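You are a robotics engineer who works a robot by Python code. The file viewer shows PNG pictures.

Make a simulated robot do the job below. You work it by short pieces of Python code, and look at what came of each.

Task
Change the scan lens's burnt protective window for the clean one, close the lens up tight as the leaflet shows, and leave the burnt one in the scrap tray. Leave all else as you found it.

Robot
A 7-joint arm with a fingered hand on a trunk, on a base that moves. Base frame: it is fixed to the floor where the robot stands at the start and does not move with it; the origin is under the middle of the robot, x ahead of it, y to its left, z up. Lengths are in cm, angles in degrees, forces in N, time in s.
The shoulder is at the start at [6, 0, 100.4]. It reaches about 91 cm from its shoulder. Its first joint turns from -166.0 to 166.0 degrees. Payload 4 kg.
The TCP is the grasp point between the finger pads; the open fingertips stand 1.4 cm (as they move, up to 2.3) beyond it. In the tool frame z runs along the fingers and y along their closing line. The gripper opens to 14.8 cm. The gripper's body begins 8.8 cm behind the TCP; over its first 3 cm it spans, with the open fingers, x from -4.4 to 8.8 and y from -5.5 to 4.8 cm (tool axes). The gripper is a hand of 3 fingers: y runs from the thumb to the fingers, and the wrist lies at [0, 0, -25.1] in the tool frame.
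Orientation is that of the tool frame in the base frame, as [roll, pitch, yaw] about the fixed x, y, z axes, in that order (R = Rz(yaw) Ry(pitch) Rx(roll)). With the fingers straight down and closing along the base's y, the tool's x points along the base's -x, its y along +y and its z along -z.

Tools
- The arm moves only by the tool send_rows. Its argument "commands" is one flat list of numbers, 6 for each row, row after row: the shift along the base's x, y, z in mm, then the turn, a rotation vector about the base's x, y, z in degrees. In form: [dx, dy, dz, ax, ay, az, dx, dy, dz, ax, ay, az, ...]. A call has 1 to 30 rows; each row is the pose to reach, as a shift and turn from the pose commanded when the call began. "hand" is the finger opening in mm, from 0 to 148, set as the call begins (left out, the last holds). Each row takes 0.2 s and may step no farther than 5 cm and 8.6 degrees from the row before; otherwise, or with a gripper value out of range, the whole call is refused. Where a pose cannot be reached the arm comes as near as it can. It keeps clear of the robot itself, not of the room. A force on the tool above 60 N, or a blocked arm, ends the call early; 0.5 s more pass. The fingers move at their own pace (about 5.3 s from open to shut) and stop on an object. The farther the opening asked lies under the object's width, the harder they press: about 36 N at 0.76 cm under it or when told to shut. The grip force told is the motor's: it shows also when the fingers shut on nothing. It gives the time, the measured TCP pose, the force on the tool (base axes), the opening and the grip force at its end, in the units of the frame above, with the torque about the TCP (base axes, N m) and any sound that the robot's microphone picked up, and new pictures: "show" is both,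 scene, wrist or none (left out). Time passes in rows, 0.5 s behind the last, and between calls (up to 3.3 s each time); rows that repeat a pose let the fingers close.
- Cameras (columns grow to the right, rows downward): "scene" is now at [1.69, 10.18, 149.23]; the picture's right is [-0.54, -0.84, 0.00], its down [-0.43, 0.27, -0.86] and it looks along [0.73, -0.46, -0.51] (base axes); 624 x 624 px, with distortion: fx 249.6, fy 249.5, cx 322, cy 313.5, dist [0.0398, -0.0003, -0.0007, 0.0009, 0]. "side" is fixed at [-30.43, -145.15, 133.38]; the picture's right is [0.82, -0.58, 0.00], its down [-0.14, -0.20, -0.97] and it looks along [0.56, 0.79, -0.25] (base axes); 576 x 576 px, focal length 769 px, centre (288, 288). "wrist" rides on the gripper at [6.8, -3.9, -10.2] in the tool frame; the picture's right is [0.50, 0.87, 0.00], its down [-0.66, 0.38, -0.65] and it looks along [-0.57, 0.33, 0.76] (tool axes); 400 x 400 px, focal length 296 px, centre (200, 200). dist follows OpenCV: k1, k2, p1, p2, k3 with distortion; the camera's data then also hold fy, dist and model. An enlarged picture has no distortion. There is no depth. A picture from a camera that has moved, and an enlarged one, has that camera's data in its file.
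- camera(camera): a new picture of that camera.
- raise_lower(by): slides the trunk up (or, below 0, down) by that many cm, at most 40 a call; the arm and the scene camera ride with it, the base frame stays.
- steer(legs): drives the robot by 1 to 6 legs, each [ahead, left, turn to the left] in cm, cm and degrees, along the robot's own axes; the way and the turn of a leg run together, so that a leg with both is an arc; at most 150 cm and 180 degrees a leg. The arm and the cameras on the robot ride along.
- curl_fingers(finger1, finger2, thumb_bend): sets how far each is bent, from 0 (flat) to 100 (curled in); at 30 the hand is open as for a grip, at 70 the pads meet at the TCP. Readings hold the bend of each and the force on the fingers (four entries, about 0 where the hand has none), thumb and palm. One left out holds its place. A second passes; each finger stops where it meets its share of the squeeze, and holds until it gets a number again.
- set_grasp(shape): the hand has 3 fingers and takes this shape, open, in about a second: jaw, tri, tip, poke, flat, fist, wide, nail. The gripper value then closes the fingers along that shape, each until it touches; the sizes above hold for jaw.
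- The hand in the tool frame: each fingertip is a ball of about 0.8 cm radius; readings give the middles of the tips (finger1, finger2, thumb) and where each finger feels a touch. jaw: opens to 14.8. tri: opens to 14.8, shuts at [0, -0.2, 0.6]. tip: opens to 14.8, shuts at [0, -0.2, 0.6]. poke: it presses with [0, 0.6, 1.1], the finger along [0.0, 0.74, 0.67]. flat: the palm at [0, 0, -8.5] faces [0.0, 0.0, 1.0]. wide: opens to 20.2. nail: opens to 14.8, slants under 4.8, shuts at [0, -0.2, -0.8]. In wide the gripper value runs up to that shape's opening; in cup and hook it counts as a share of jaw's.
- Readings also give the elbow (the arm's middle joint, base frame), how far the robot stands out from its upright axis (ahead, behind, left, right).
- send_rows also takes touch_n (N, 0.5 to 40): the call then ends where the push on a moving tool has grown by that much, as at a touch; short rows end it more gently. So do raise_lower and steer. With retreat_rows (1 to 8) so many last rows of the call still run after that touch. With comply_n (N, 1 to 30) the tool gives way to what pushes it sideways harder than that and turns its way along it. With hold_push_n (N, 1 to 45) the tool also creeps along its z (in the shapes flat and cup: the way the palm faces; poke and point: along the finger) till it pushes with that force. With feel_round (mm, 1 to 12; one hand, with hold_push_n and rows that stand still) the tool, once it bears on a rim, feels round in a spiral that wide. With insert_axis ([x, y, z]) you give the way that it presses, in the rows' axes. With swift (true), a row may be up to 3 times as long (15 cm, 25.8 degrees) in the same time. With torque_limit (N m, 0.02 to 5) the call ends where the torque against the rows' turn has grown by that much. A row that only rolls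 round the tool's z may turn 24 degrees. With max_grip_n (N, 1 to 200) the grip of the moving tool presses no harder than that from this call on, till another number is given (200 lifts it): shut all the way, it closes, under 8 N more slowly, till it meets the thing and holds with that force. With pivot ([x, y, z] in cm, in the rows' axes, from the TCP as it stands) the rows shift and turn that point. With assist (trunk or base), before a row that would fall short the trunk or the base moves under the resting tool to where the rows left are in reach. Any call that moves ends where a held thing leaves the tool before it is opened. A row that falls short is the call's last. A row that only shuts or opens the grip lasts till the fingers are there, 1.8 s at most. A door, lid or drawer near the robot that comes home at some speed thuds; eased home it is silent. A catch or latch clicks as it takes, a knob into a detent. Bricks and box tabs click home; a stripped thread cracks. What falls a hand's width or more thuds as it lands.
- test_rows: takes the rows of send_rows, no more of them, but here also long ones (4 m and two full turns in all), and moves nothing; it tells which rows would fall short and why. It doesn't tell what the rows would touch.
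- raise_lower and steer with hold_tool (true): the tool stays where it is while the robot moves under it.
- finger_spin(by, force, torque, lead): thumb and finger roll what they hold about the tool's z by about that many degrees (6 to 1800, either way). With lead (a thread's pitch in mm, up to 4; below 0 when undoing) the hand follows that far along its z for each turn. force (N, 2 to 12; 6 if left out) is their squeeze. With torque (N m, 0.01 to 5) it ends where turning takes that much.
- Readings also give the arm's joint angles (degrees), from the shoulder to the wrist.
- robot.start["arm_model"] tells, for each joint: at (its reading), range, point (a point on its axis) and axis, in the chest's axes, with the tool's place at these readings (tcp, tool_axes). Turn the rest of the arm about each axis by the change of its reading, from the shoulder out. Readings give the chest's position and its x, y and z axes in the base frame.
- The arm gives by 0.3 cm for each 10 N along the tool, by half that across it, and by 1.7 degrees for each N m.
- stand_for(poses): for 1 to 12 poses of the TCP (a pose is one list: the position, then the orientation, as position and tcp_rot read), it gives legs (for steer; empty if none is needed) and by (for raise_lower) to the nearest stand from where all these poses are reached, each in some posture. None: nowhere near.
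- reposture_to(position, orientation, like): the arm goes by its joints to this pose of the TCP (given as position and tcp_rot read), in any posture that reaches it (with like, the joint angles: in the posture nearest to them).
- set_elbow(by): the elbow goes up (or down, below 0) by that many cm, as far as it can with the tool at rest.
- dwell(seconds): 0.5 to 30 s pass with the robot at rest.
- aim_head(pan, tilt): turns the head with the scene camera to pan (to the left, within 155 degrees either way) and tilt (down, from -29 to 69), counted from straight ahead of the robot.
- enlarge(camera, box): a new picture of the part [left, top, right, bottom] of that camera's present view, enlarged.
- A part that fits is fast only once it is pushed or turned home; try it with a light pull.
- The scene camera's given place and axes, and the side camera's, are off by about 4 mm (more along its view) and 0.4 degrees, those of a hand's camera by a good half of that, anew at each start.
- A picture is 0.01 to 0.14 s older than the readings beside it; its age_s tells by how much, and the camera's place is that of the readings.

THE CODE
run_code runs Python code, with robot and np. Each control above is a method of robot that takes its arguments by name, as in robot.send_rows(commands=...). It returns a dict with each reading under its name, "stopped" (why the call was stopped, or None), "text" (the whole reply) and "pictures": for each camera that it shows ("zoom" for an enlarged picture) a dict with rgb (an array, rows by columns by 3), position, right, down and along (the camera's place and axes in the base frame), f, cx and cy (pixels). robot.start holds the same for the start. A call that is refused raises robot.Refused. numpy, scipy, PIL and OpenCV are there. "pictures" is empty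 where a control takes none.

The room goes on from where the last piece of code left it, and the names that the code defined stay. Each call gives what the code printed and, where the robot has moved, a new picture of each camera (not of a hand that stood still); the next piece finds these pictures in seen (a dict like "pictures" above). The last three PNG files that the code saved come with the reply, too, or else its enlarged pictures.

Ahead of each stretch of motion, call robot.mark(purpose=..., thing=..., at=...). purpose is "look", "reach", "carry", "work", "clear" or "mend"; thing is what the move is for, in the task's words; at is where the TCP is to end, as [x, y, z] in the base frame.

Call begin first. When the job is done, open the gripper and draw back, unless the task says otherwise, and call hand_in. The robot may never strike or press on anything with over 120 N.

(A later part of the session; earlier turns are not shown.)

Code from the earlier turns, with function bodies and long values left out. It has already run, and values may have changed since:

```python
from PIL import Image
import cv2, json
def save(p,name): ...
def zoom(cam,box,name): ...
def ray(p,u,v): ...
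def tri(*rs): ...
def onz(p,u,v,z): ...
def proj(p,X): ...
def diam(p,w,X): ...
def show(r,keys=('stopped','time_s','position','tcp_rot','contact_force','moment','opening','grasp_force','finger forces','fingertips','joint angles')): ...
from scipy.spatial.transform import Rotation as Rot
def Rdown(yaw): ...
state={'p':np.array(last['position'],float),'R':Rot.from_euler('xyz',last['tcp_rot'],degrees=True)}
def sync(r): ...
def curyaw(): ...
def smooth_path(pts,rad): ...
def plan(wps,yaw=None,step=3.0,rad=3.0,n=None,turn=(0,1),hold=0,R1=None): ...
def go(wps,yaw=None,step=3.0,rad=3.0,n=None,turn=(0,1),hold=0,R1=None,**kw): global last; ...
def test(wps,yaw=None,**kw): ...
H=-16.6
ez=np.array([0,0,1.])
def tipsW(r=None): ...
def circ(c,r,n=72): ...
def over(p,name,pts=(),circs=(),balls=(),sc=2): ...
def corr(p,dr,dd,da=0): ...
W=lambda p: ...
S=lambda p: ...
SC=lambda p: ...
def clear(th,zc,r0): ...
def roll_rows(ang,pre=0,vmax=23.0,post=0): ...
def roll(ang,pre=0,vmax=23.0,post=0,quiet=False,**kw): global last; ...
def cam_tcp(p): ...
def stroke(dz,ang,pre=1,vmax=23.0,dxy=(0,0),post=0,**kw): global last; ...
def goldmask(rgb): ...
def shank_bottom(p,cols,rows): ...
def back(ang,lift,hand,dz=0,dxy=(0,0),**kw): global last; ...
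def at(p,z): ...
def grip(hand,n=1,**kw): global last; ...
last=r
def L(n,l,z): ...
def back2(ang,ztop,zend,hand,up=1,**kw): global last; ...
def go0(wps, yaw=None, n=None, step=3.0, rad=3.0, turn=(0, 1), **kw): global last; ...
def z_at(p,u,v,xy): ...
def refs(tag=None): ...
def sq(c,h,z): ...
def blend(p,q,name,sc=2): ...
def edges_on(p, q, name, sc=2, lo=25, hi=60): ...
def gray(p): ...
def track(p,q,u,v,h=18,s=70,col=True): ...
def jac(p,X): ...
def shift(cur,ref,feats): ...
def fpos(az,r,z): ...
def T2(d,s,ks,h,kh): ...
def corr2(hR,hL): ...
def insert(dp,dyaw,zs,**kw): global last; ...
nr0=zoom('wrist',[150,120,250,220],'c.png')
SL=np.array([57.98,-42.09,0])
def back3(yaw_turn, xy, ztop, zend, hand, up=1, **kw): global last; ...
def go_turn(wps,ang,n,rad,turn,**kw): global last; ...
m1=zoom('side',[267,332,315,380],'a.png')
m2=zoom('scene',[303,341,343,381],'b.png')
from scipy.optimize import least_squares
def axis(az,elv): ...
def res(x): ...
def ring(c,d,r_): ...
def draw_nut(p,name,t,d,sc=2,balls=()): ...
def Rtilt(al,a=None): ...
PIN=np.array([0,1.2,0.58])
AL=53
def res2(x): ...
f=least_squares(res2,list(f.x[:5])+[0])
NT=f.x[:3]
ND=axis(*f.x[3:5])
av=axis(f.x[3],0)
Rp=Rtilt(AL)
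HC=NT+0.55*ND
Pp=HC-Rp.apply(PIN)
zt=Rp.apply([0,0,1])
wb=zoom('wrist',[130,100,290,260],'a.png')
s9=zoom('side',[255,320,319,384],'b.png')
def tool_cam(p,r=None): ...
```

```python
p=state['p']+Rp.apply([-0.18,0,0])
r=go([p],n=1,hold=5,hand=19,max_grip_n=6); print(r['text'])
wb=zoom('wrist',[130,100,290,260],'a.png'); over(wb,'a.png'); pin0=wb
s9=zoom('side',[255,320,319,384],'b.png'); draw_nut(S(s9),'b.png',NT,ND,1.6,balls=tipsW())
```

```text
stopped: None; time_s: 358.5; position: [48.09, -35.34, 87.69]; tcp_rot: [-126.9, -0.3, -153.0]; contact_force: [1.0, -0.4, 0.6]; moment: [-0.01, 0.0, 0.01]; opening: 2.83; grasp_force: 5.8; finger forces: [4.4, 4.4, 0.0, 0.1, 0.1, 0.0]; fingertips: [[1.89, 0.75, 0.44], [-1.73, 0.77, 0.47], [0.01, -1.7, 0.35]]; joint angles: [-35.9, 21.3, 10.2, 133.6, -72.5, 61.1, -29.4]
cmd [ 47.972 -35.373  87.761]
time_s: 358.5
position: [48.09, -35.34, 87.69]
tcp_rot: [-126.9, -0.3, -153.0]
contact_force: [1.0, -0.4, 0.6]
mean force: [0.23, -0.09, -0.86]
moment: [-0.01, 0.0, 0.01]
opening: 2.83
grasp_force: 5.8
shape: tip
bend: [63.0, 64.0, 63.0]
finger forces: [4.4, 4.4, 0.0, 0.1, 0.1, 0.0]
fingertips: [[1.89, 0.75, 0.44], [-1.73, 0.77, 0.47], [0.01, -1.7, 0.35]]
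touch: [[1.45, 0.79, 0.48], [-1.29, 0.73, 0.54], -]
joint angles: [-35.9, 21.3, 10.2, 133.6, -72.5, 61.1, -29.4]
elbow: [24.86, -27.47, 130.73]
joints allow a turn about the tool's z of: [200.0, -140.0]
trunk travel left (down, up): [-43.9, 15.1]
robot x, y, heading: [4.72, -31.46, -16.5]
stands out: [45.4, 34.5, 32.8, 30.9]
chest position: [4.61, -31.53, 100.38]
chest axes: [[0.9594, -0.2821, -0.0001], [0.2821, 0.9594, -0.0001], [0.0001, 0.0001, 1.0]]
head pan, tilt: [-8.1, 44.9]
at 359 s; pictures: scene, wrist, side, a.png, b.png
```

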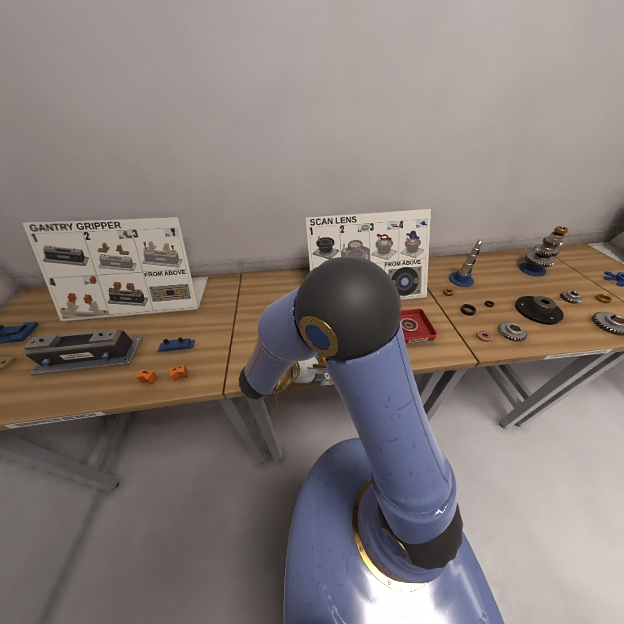

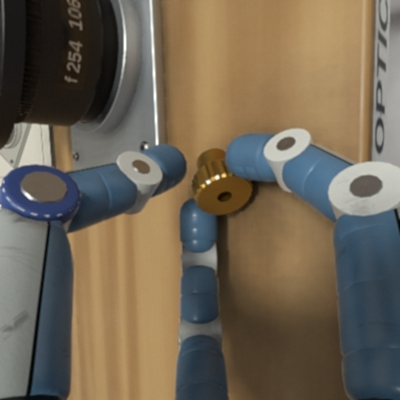

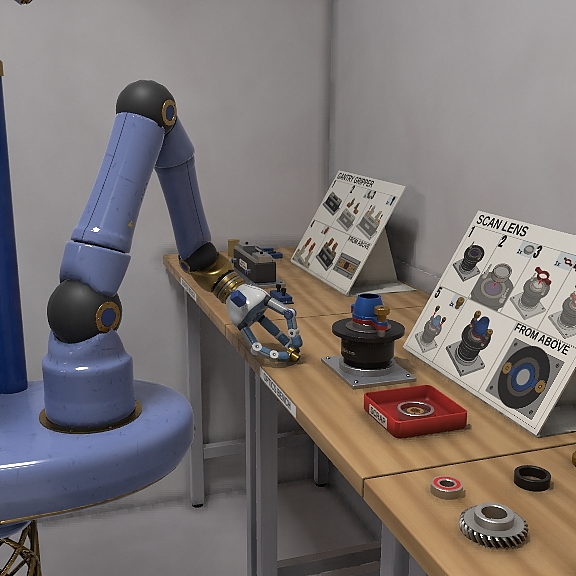

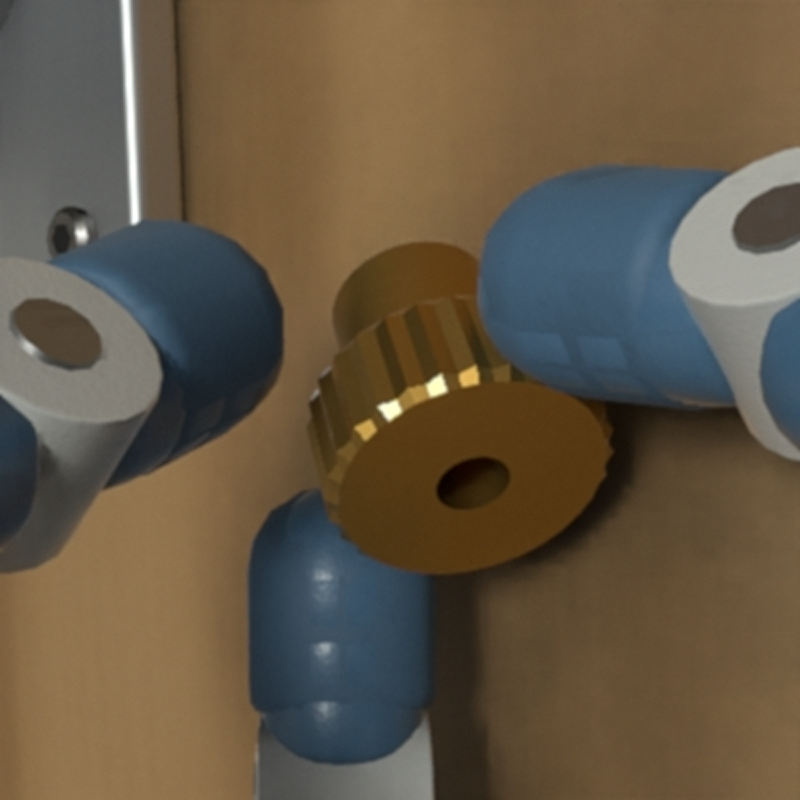

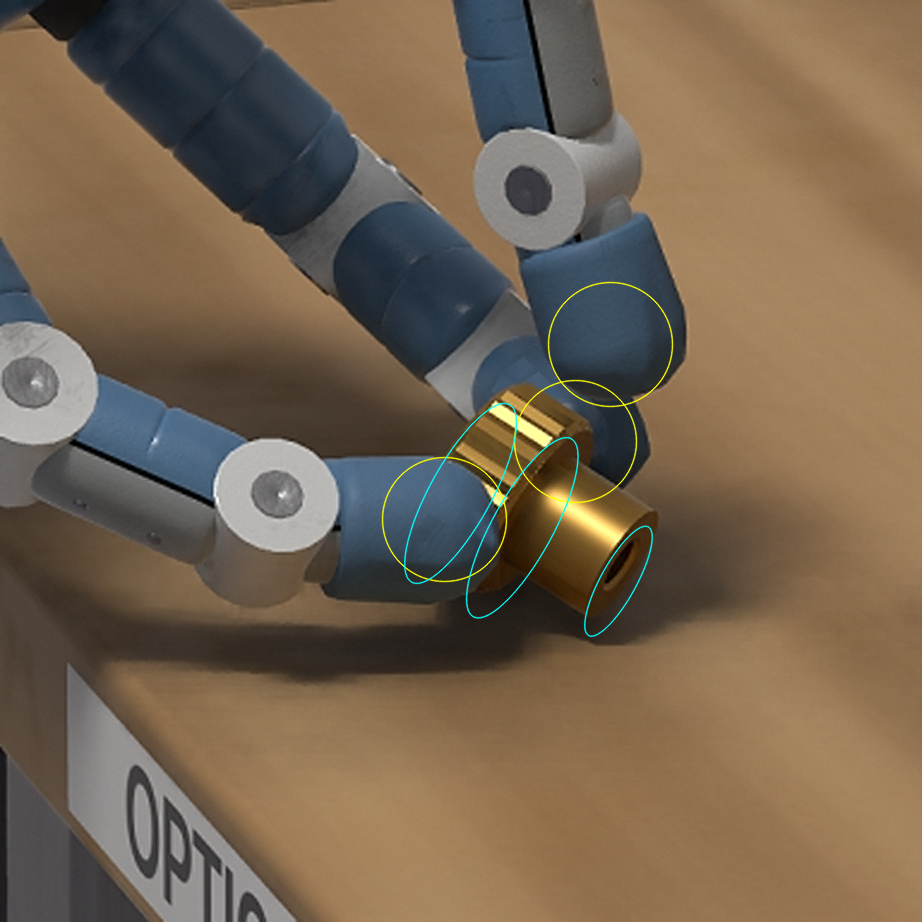

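```python
def fit_hand(wp,wt,sp,sb=None,st=None,wshank=None,x0=None):
    R=Rot.from_euler('xyz',last['tcp_rot'],degrees=True); P=(np.array(last['position'])+cam_tcp(wp))/2; tc=tool_cam(wp)
    def rs(x):
        t=x[:3]; d=np.array([x[3],x[4],1.]); d/=np.linalg.norm(d); o=list(proj(tc,t)-wt)
        if sb is not None: o+=list(proj(S(sp),P+R.apply(t+2.5*d))-sb)
        if st is not None: o+=list(proj(S(sp),P+R.apply(t+0.1*d))-st)
        if wshank is not None:
            e=proj(tc,ring(t+2.5*d,d,0.79)); o+=[e[:,0].min()-wshank[0],e[:,1].min()-wshank[1]]
        return o
    f=least_squares(rs,[0,0.9,0,0,-0.25]); d=np.array([f.x[3],f.x[4],1.]); d/=np.linalg.norm(d); print(f.x,f.fun,np.degrees(np.arctan(f.x[3:5]))); return f.x[:3],d
th,dh=fit_hand(pin0,np.array([473,483])/2,s9,sb=np.array([620,563])/1.6,wshank=np.array([333,241])/2)
draw_nut(tool_cam(pin0),'a.png',th,dh,2)
dw=Rp.apply(dh); ax=np.cross(dw,-ez); ang=np.degrees(np.arcsin(np.linalg.norm(ax))); print(ang)
Rs=Rot.from_rotvec(ax/np.linalg.norm(ax)*ang,degrees=True)*Rp; print(Rs.as_euler('xyz',degrees=True))
PS=L(-9,14.5,0); bot=th+2.5*dh
Ps=at(PS,85.02)-Rs.apply(bot); print(Ps)
rows,_,_=plan([state['p']+[0,0,1.0],Ps+[0,0,1.2],Ps+[0,0,0.7]],R1=Rs,n=18,rad=1.0,turn=(0.08,0.92))
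low=[]
for q in rows:
    R=Rot.from_rotvec(q[3:],degrees=True)*state['R']; P=state['p']+q[:3]/10
    low.append((P+R.apply(ring(bot,dh,0.79)))[:,2].min()-85.02)
print(np.array(low))
assert min(low)>0.1 and 58<ang<75
robot.mark(purpose='mend',thing='left thumb nut of the scan lens',at=list(Ps))
r=go([state['p']+[0,0,1.0],Ps+[0,0,1.2],Ps+[0,0,0.7]],R1=Rs,n=18,rad=1.0,turn=(0.08,0.92))
wb=zoom('wrist',[130,100,290,260],'a.png'); draw_nut(tool_cam(wb),'a.png',th,dh,2)
s9=zoom('side',[255,315,319,379],'b.png'); draw_nut(S(s9),'b.png',at(PS,88.22),np.array([1e-4,0,-1]),1.6)
h9=zoom('scene',[275,325,335,385],'c.png'); draw_nut(SC(h9),'c.png',at(PS,88.22),np.array([1e-4,0,-1]),1.4)
```

```text
[ 0.113  1.066 -0.123 -0.016 -0.233] [ 0.077  0.202 -1.195  1.372 -1.835 -0.123] [ -0.936 -13.091]
66.09430513090955
[ 166.909   -0.912 -152.508]
[ 52.614 -31.37   87.157]
[0.291 0.468 0.735 0.943 1.003 0.926 0.845 0.794 0.777 0.795 0.848 0.928
 1.026 1.108 1.105 0.927 0.762 0.7  ]
stopped: None; time_s: 363.0; position: [52.77, -31.52, 87.78]; tcp_rot: [167.2, -0.9, -152.3]; contact_force: [0.4, 1.1, -0.6]; moment: [0.01, -0.01, -0.02]; opening: 2.79; grasp_force: 6.0; finger forces: [4.3, 4.4, 0.0, 0.0, 0.0, 0.0]; fingertips: [[1.89, 0.75, 0.44], [-1.81, 0.72, 0.49], [0.01, -1.7, 0.35]]; joint angles: [4.5, 26.4, 21.6, 103.1, 1.7, 58.9, -119.3]
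cmd [ 52.614 -31.37   87.857]
at 365 s; pictures: scene, wrist, side, a.png, b.png, c.png
```

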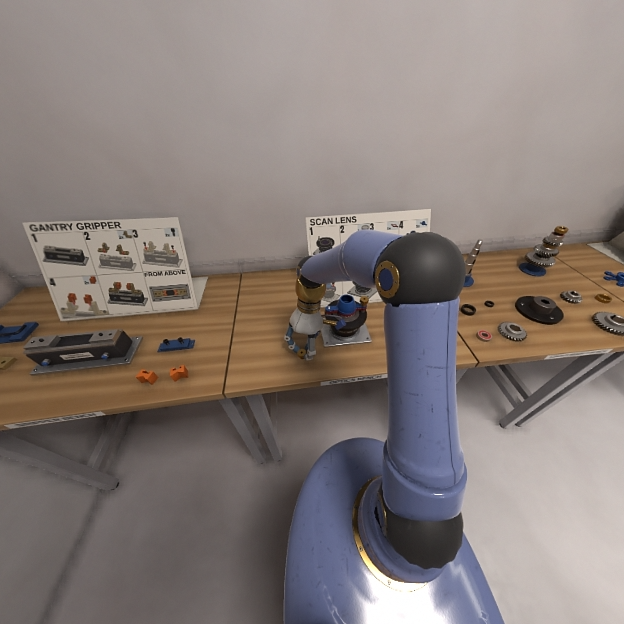

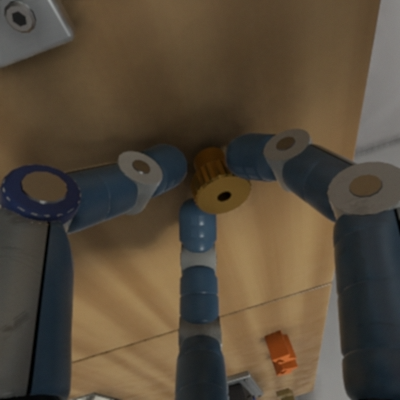

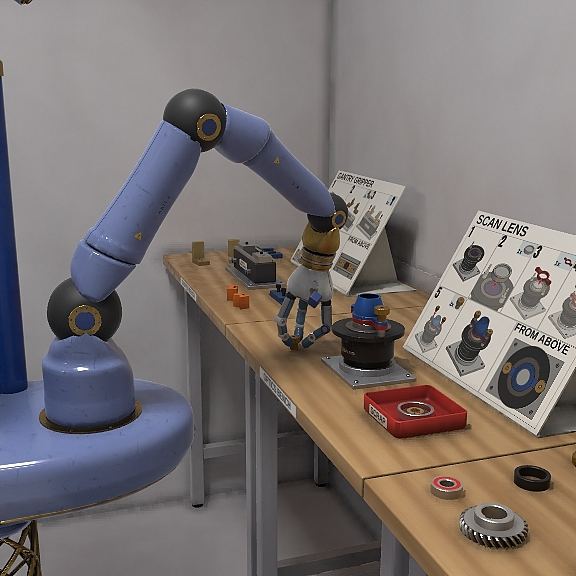

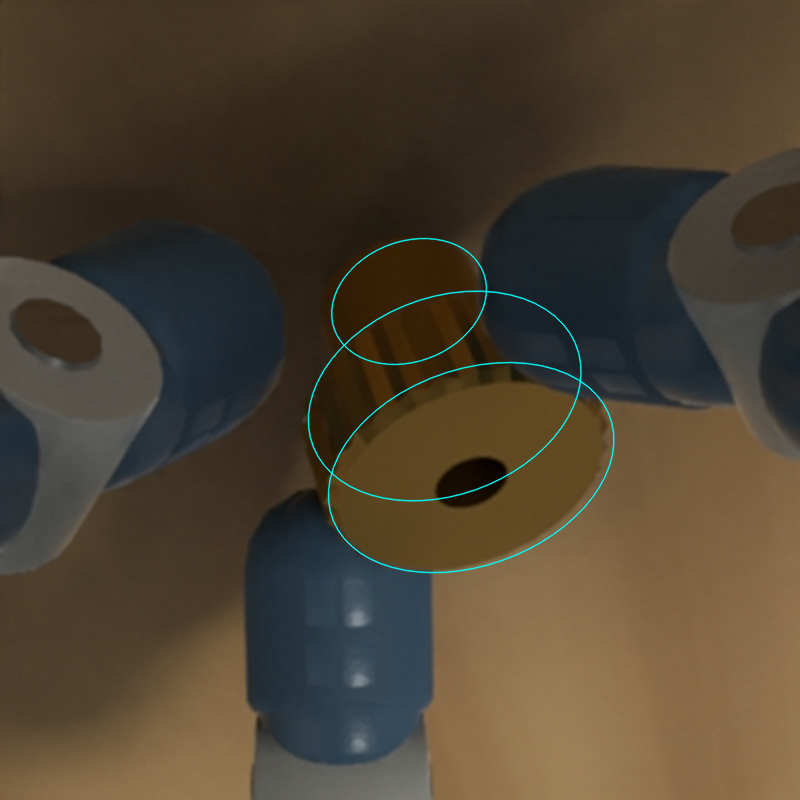

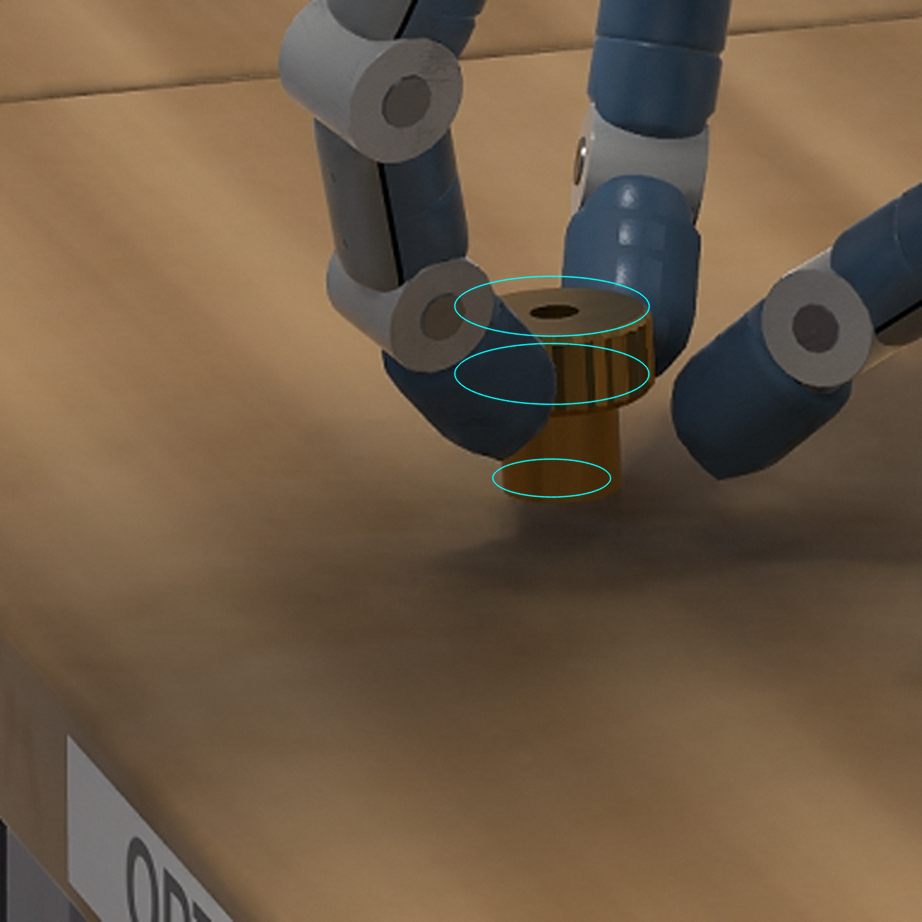

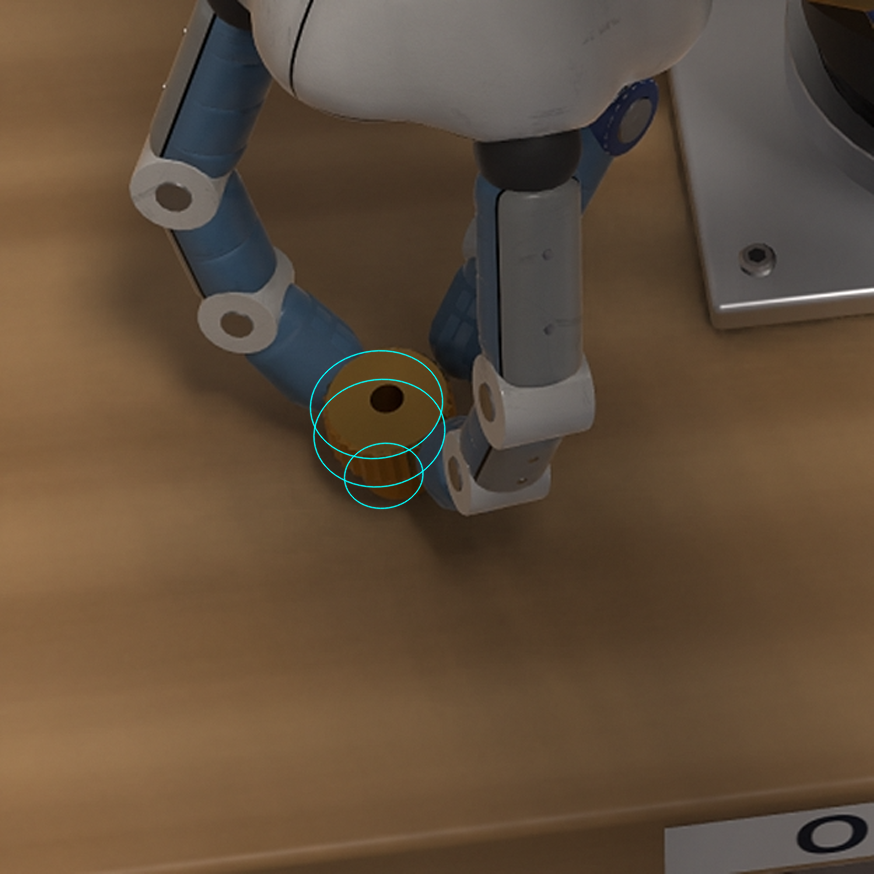

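```python
R2=Rot.from_rotvec(ax/np.linalg.norm(ax)*3.0,degrees=True)*state['R']
r=go([state['p']+[0,0,-0.9]],R1=R2,turn=(0,0.4),n=8,touch_n=2.0,max_grip_n=3.5); print(r.get('touch'))
wb=zoom('wrist',[130,100,290,260],'a.png'); draw_nut(tool_cam(wb),'a.png',th,dh,2)
s9=zoom('side',[255,315,319,379],'b.png'); draw_nut(S(s9),'b.png',at(PS,87.5),np.array([1e-4,0,-1]),1.6)
```

```text
time_s: 369.4
position: [52.8, -31.47, 87.17]
tcp_rot: [164.2, -0.7, -152.5]
contact_force: [0.0, 0.3, 0.8]
moment: [0.02, 0.0, 0.0]
opening: 2.85
grasp_force: 3.5
shape: tip
bend: [63.0, 64.0, 62.0]
finger forces: [2.8, 2.7, 0.0, 0.0, 0.0, 0.0]
fingertips: [[1.93, 0.96, 0.5], [-1.85, 0.77, 0.57], [-0.05, -1.88, 0.46]]
touch: [[1.29, 0.86, 0.45], [-1.23, 0.75, 0.52], -]
joint angles: [4.3, 28.2, 19.9, 101.9, 4.8, 60.0, -122.4]
elbow: [28.74, -38.69, 128.4]
joints allow a turn about the tool's z of: [340.0, -100.0]
trunk travel left (down, up): [-43.9, 15.1]
robot x, y, heading: [4.72, -31.46, -16.5]
stands out: [56.1, 34.5, 32.8, 30.9]
chest position: [4.6, -31.54, 100.36]
chest axes: [[0.9594, -0.2821, 0.0], [0.2821, 0.9594, 0.0], [0.0, 0.0, 1.0]]
head pan, tilt: [-8.1, 44.9]
stopped in row 8: the force on the tool changed by as much as was asked; the commanded pose now lies on the row's line, as far along as the tool gotstopped: stopped in row 8: the force on the tool changed by as much as was asked; the commanded pose now lies on the row's line, as far along as the tool got; time_s: 369.4; position: [52.8, -31.47, 87.17]; tcp_rot: [164.2, -0.7, -152.5]; contact_force: [0.0, 0.3, 0.8]; moment: [0.02, 0.0, 0.0]; opening: 2.85; grasp_force: 3.5; finger forces: [2.8, 2.7, 0.0, 0.0, 0.0, 0.0]; fingertips: [[1.93, 0.96, 0.5], [-1.85, 0.77, 0.57], [-0.05, -1.88, 0.46]]; joint angles: [4.3, 28.2, 19.9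, 101.9, 4.8, 60.0, -122.4]
cmd [ 52.8  -31.47  87.17]
[[1.29, 0.86, 0.45], [-1.23, 0.75, 0.52], None]
at 370 s; pictures: scene, wrist, side, a.png, b.png
```

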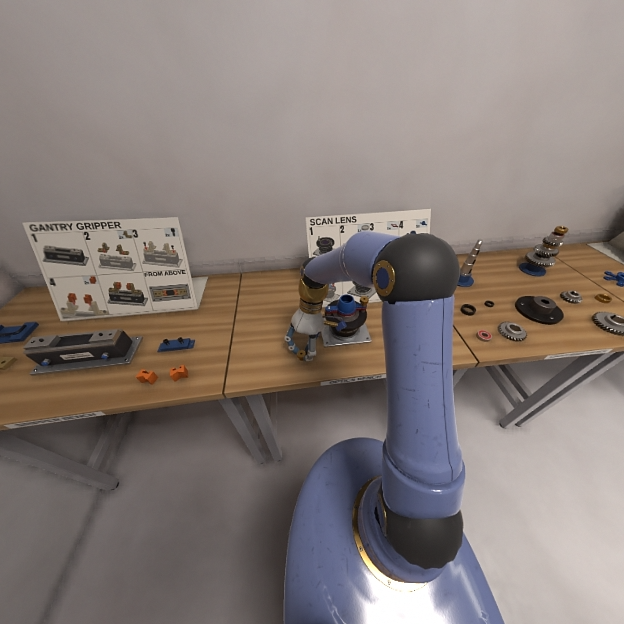

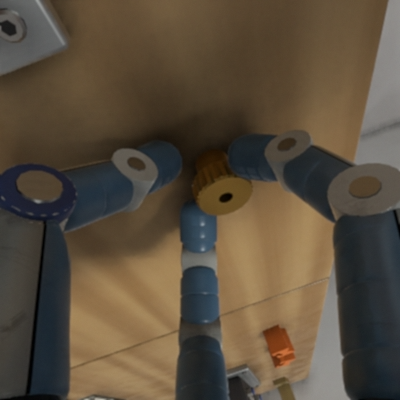

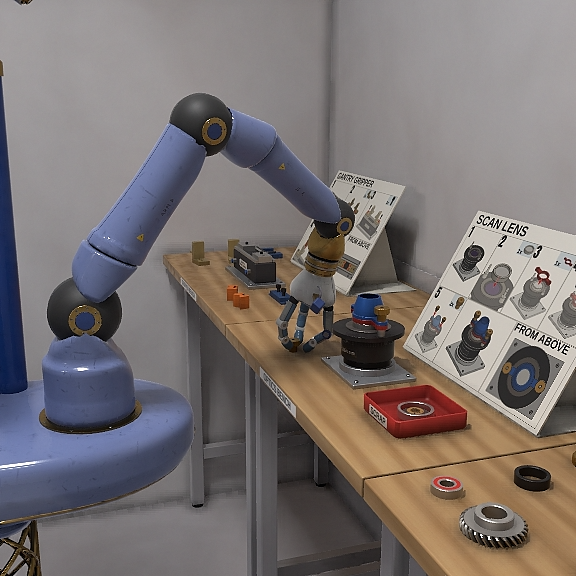

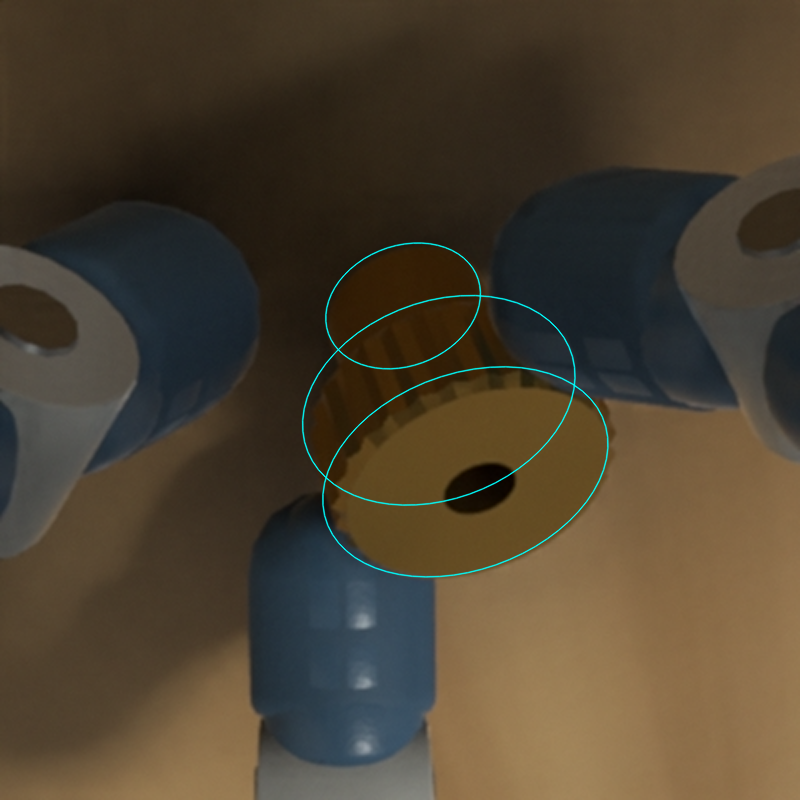

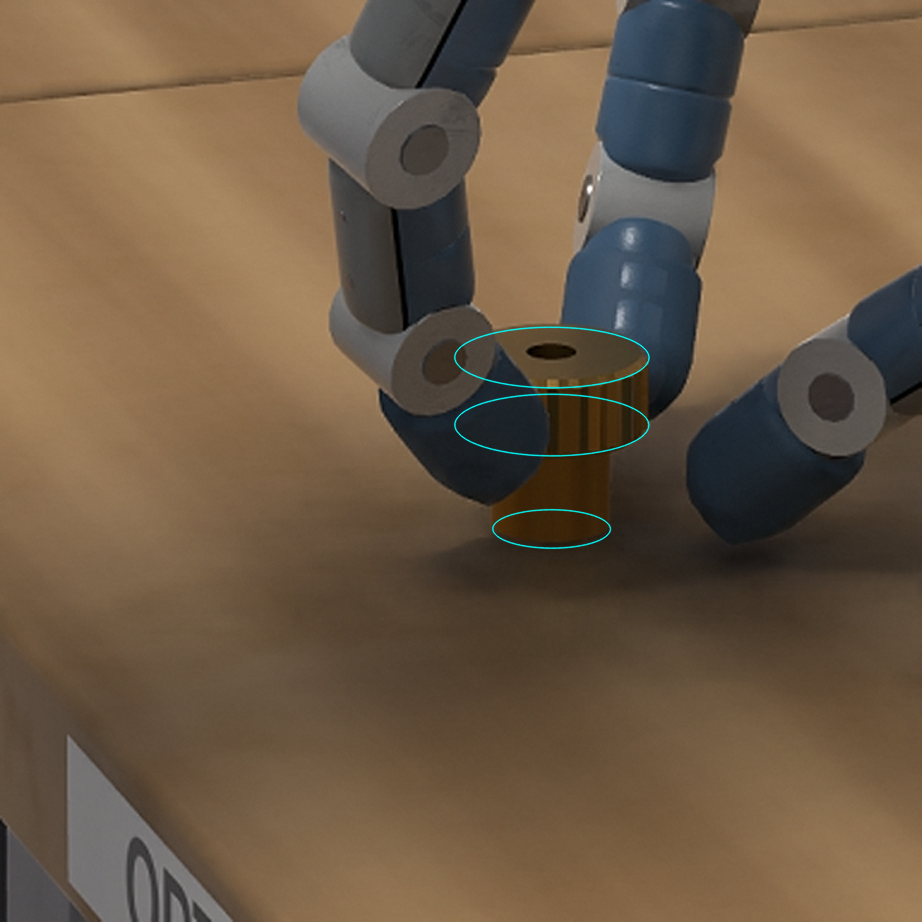

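```python
state['p']=np.array([52.74,-31.45,87.17])
d=0.12*av
rows=[[d[0]*10,d[1]*10,0,0,0,0],[d[0]*10,d[1]*10,0.6,0,0,0],[d[0]*10,d[1]*10,2.0,0,0,0],[d[0]*10,d[1]*10,3.0,0,0,0]]
r=robot.send_rows(commands=[float(x) for x in np.ravel(rows)],hand=42); last=r; show(r); print('sound' in r['text'])
state['p']=state['p']+d+[0,0,0.3]
wb=zoom('wrist',[130,100,290,260],'a.png'); draw_nut(W(wb),'a.png',at(PS,87.5),np.array([1e-4,0,-1]),2)
s9=zoom('side',[255,315,319,379],'b.png'); draw_nut(S(s9),'b.png',at(PS,87.5),np.array([1e-4,0,-1]),1.6)
h9=zoom('scene',[275,325,335,385],'c.png'); draw_nut(SC(h9),'c.png',at(PS,87.5),np.array([1e-4,0,-1]),1.4); print(PS,cam_tcp(wb))
```

```text
stopped: None; time_s: 373.3; position: [52.7, -31.54, 87.37]; tcp_rot: [164.2, -0.7, -152.5]; contact_force: [0.3, 0.4, 0.1]; moment: [-0.04, 0.0, 0.01]; opening: 4.24; grasp_force: 0.0; finger forces: [0.0, 0.0, 0.0, 0.0, 0.0, 0.0]; fingertips: [[2.45, 1.5, 0.58], [-2.49, 1.52, 0.63], [0.04, -2.94, 0.61]]; joint angles: [4.4, 28.0, 19.9, 101.9, 4.8, 60.3, -122.5]
False
[ 52.053 -30.523   0.   ] [ 52.641 -31.588  87.445]
at 373 s; pictures: scene, wrist, side, a.png, b.png, c.png
```

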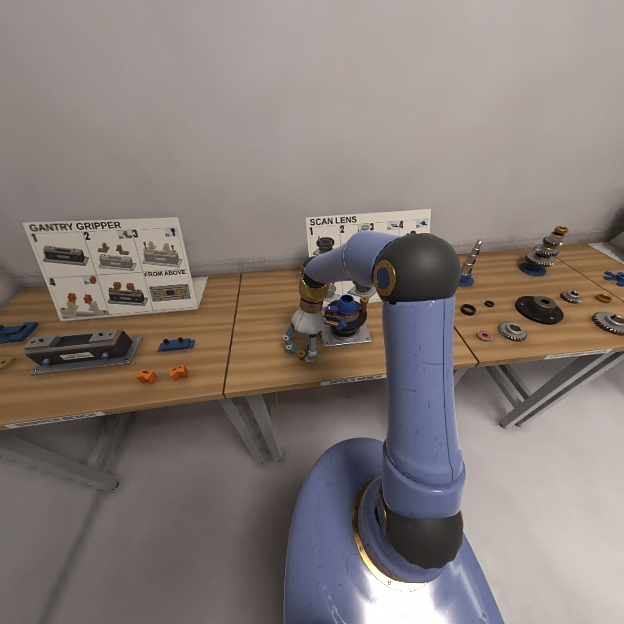

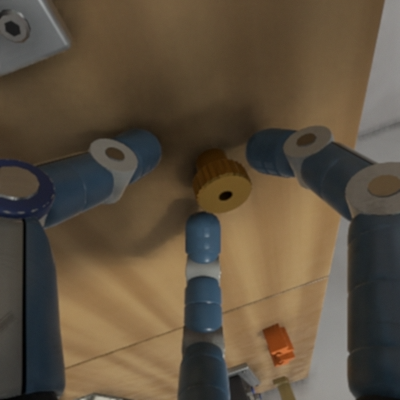

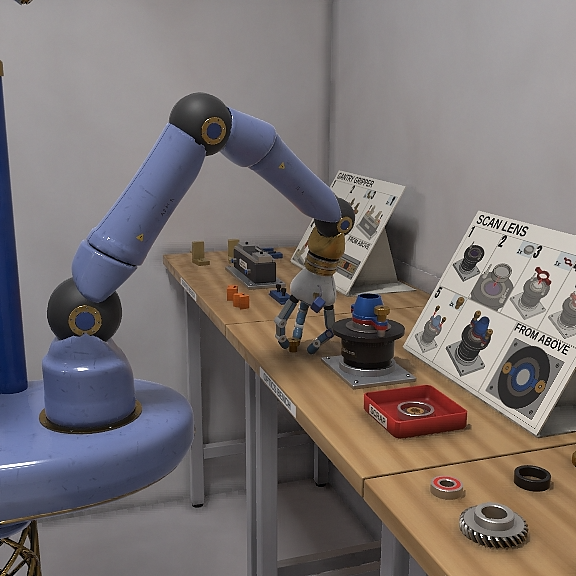

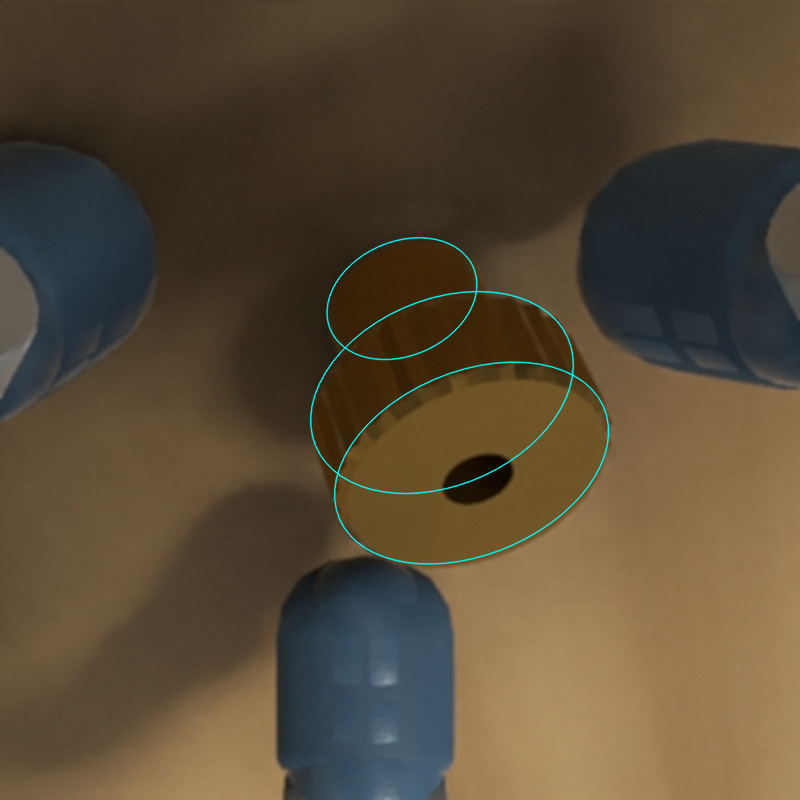

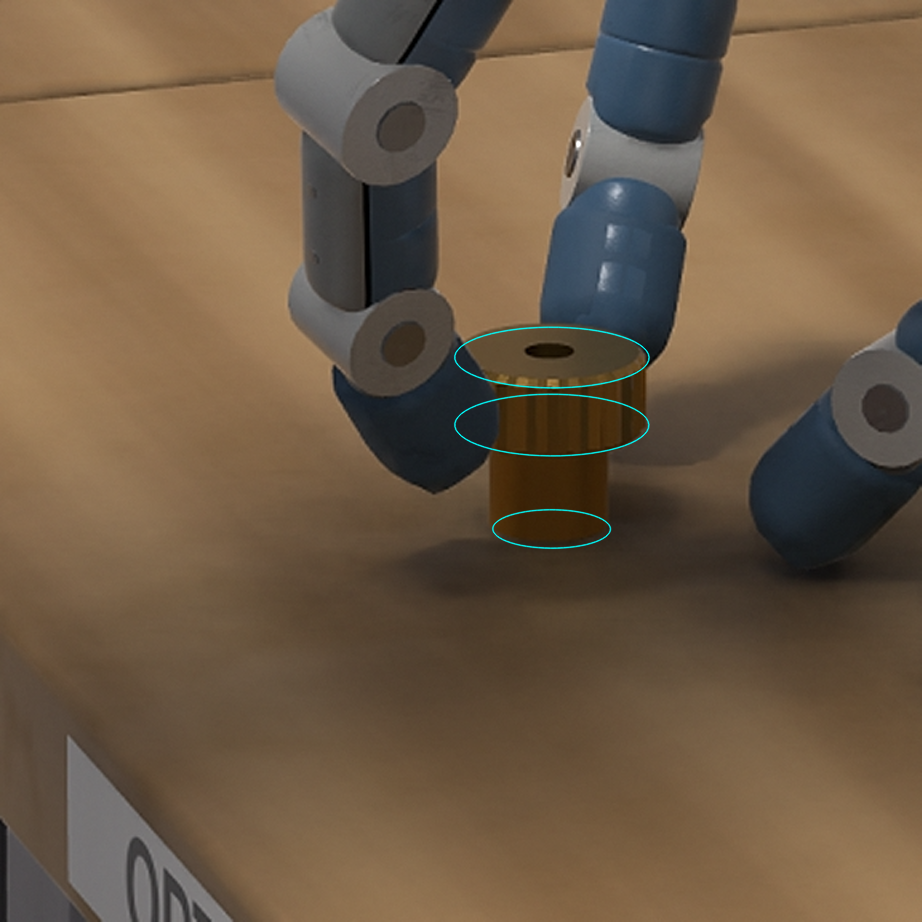

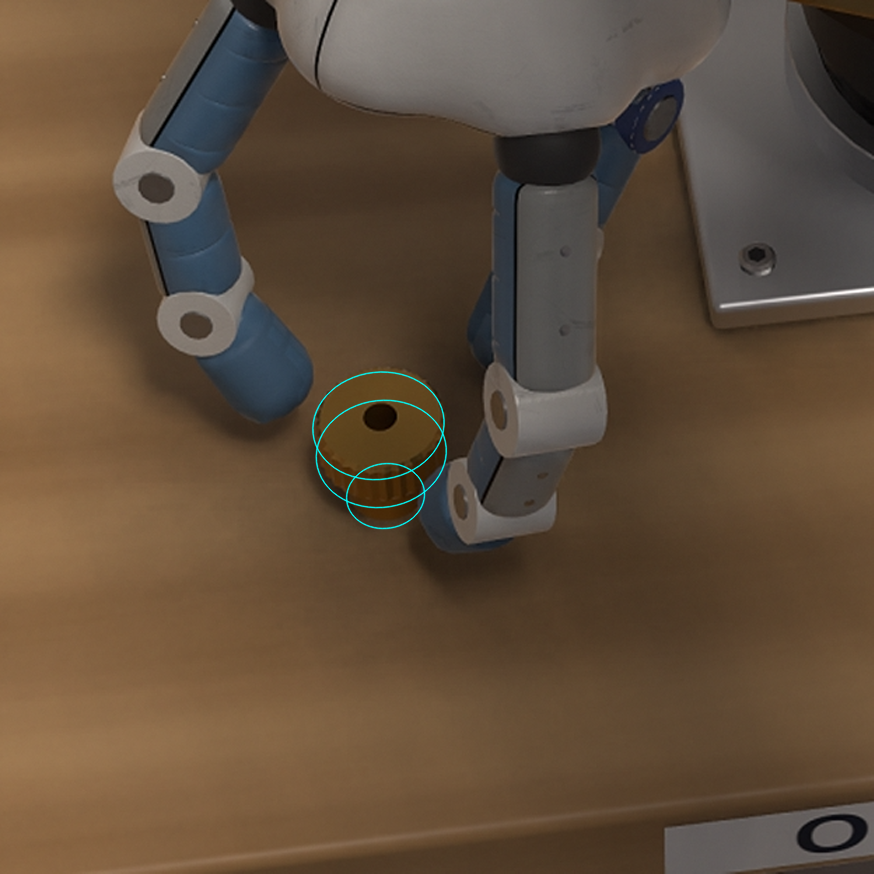

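```python
state['p']=np.array([52.71,-31.55,87.42])
PS2=PS+[0.0,0.04,0]
robot.mark(purpose='mend',thing='left thumb nut of the scan lens',at=list(at(PS2,87.65)))
r=go([at(PS2,87.66)],-152.5,n=7)
wb=zoom('wrist',[150,120,250,220],'a.png'); edges_on(wb,nr0,'a.png',lo=12,hi=30); print(cam_tcp(wb))
s9=zoom('side',[255,315,319,379],'b.png'); over(S(s9),'b.png',sc=1.6,balls=tipsW())
```

```text
stopped: None; time_s: 375.1; position: [52.13, -30.55, 87.52]; tcp_rot: [179.6, -0.4, -152.5]; contact_force: [0.2, 0.3, 0.0]; moment: [-0.01, 0.03, -0.01]; opening: 4.24; grasp_force: 0.2; finger forces: [0.0, 0.1, 0.1, 0.1, 0.1, 0.1]; fingertips: [[2.45, 1.5, 0.58], [-2.49, 1.52, 0.63], [0.04, -2.94, 0.61]]; joint angles: [-6.1, 20.6, 16.7, 110.2, -7.4, 50.6, -107.3]
cmd [ 52.053 -30.483  87.66 ]
[ 52.141 -30.481  87.68 ]
at 375 s; pictures: scene, wrist, side, a.png, b.png
```

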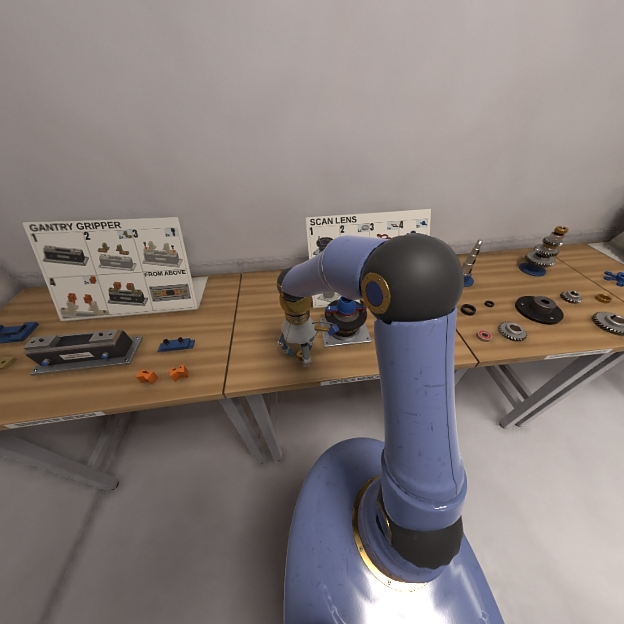

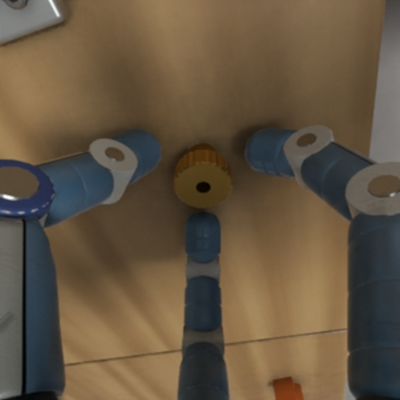

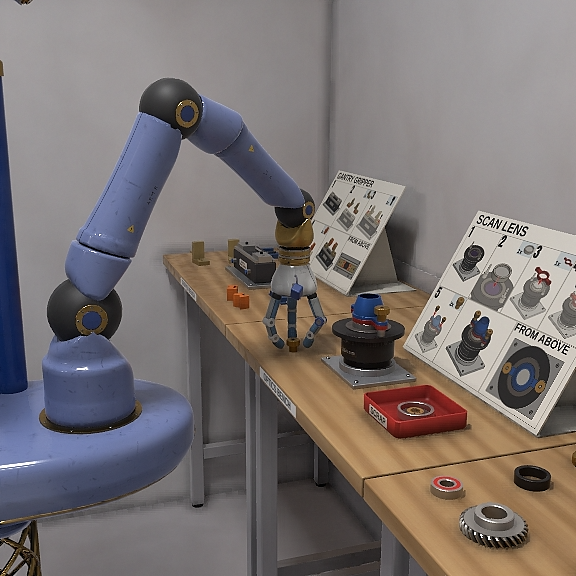

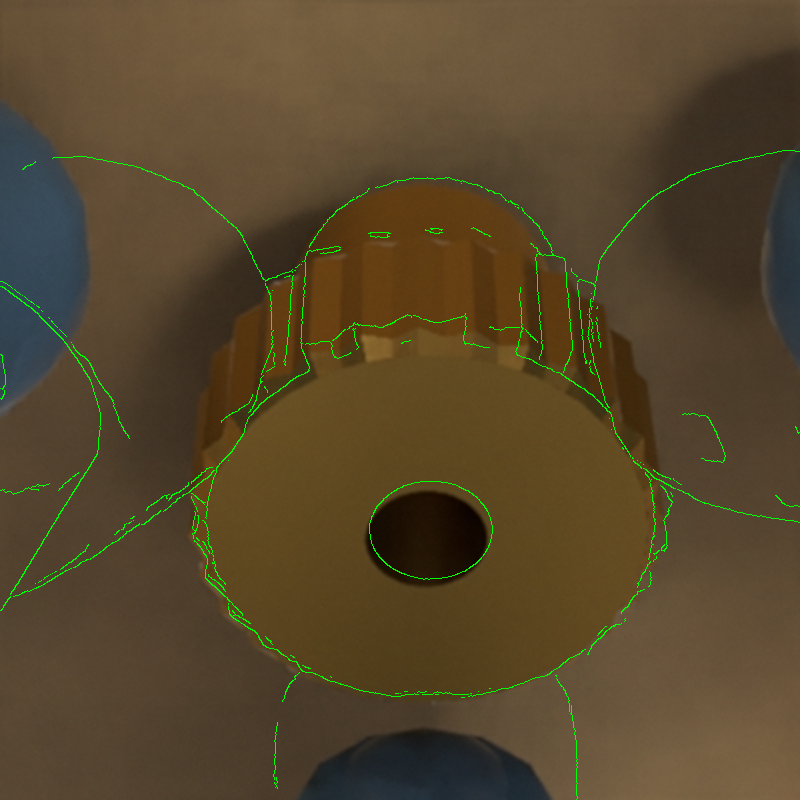

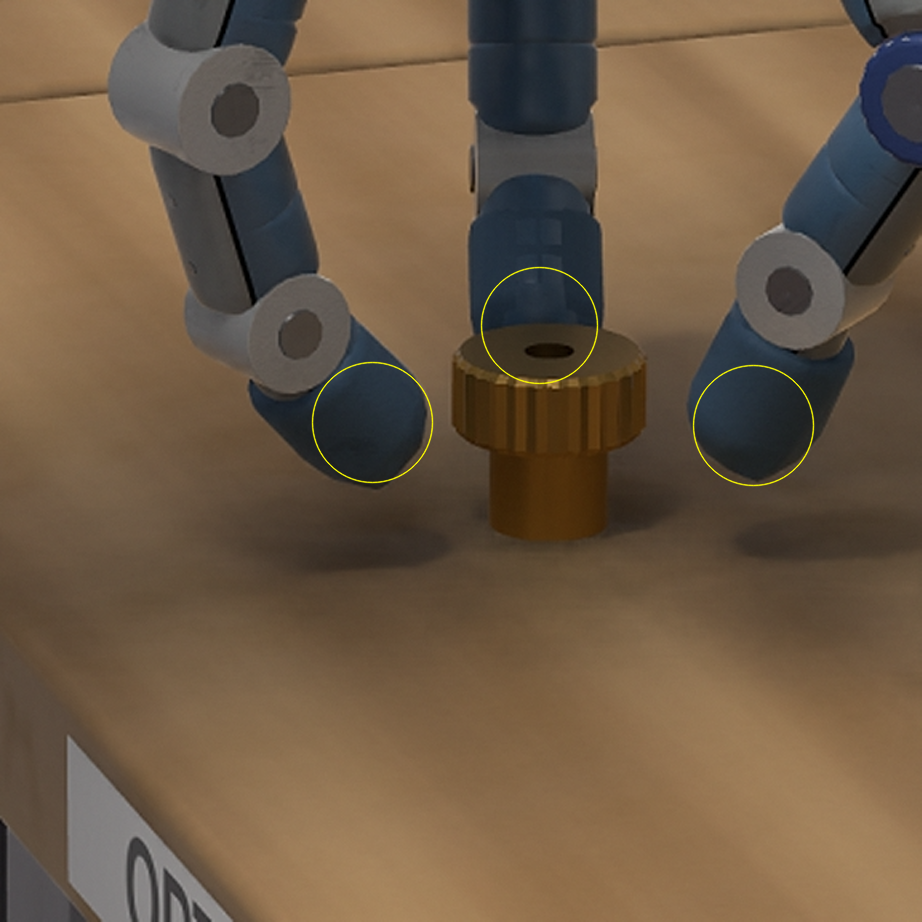

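```python
r=grip(15,n=2,max_grip_n=7)
ff=r['finger forces']; assert min(ff[0],ff[1],ff[4])>2, 'no hold'
state['p']=np.array([52.09,-30.5,87.62]); state['R']=Rot.from_euler('xyz',[179.8,-0.25,-152.5],degrees=True)
test([at(state['p'],101.5),at(SL,101.5),at(SL,98.7)],267+H,turn=(0.2,0.85))
robot.mark(purpose='carry',thing='left thumb nut of the scan lens',at=list(at(SL,98.9)))
r=go([at(state['p'],101.5),at(SL,101.5),at(SL,99.9)],267+H,step=3.0,rad=[3.5,1.3],turn=(0.2,0.85))
wb=zoom('wrist',[150,120,250,220],'a.png'); over(wb,'a.png'); print(cam_tcp(wb))
s9=zoom('side',[335,275,383,323],'b.png'); over(S(s9),'b.png',sc=2,circs=[(at(SL,97.25),0.79)],pts=[at(SL,99.7)])
h9=zoom('scene',[298,270,358,330],'c.png'); over(SC(h9),'c.png',sc=1.5,pts=[at(SL,99.7),at(SL,96.65)])
```

```text
stopped: None; time_s: 376.1; position: [52.12, -30.56, 87.49]; tcp_rot: [179.5, -0.4, -152.5]; contact_force: [-0.2, -0.4, 0.5]; moment: [0.01, 0.0, 0.01]; opening: 2.34; grasp_force: 6.7; finger forces: [5.6, 5.5, 0.1, 0.0, 5.6, 0.1]; fingertips: [[1.61, 0.92, 0.5], [-1.54, 0.93, 0.47], [0.01, -1.92, 0.55]]; touch: [[1.04, 0.66, 0.5], [-1.11, 0.65, 0.51], [-0.07, -1.31, 0.51]]
14 every row is in reach
fingertips at the last pose, as now bent (base frame): [[56.6, -43.3, 98.2], [57.7, -40.3, 98.2], [59.8, -42.7, 98.2]]
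stopped: None; time_s: 379.4; position: [58.09, -42.23, 99.86]; tcp_rot: [-179.9, 0.3, -109.4]; contact_force: [0.7, -0.3, 0.0]; moment: [-0.04, 0.02, 0.0]; opening: 2.34; grasp_force: 6.9; finger forces: [5.4, 5.9, 0.0, 0.1, 5.3, 0.0]; fingertips: [[1.5, 0.94, 0.51], [-1.54, 0.93, 0.47], [0.01, -1.92, 0.55]]; joint angles: [8.6, 23.5, 19.7, 82.9, -7.8, 74.9, -165.2]
cmd [ 57.98 -42.09  99.9 ]
[ 58.017 -42.146  99.87 ]
at 379 s; pictures: scene, wrist, side, a.png, b.png, c.png
```

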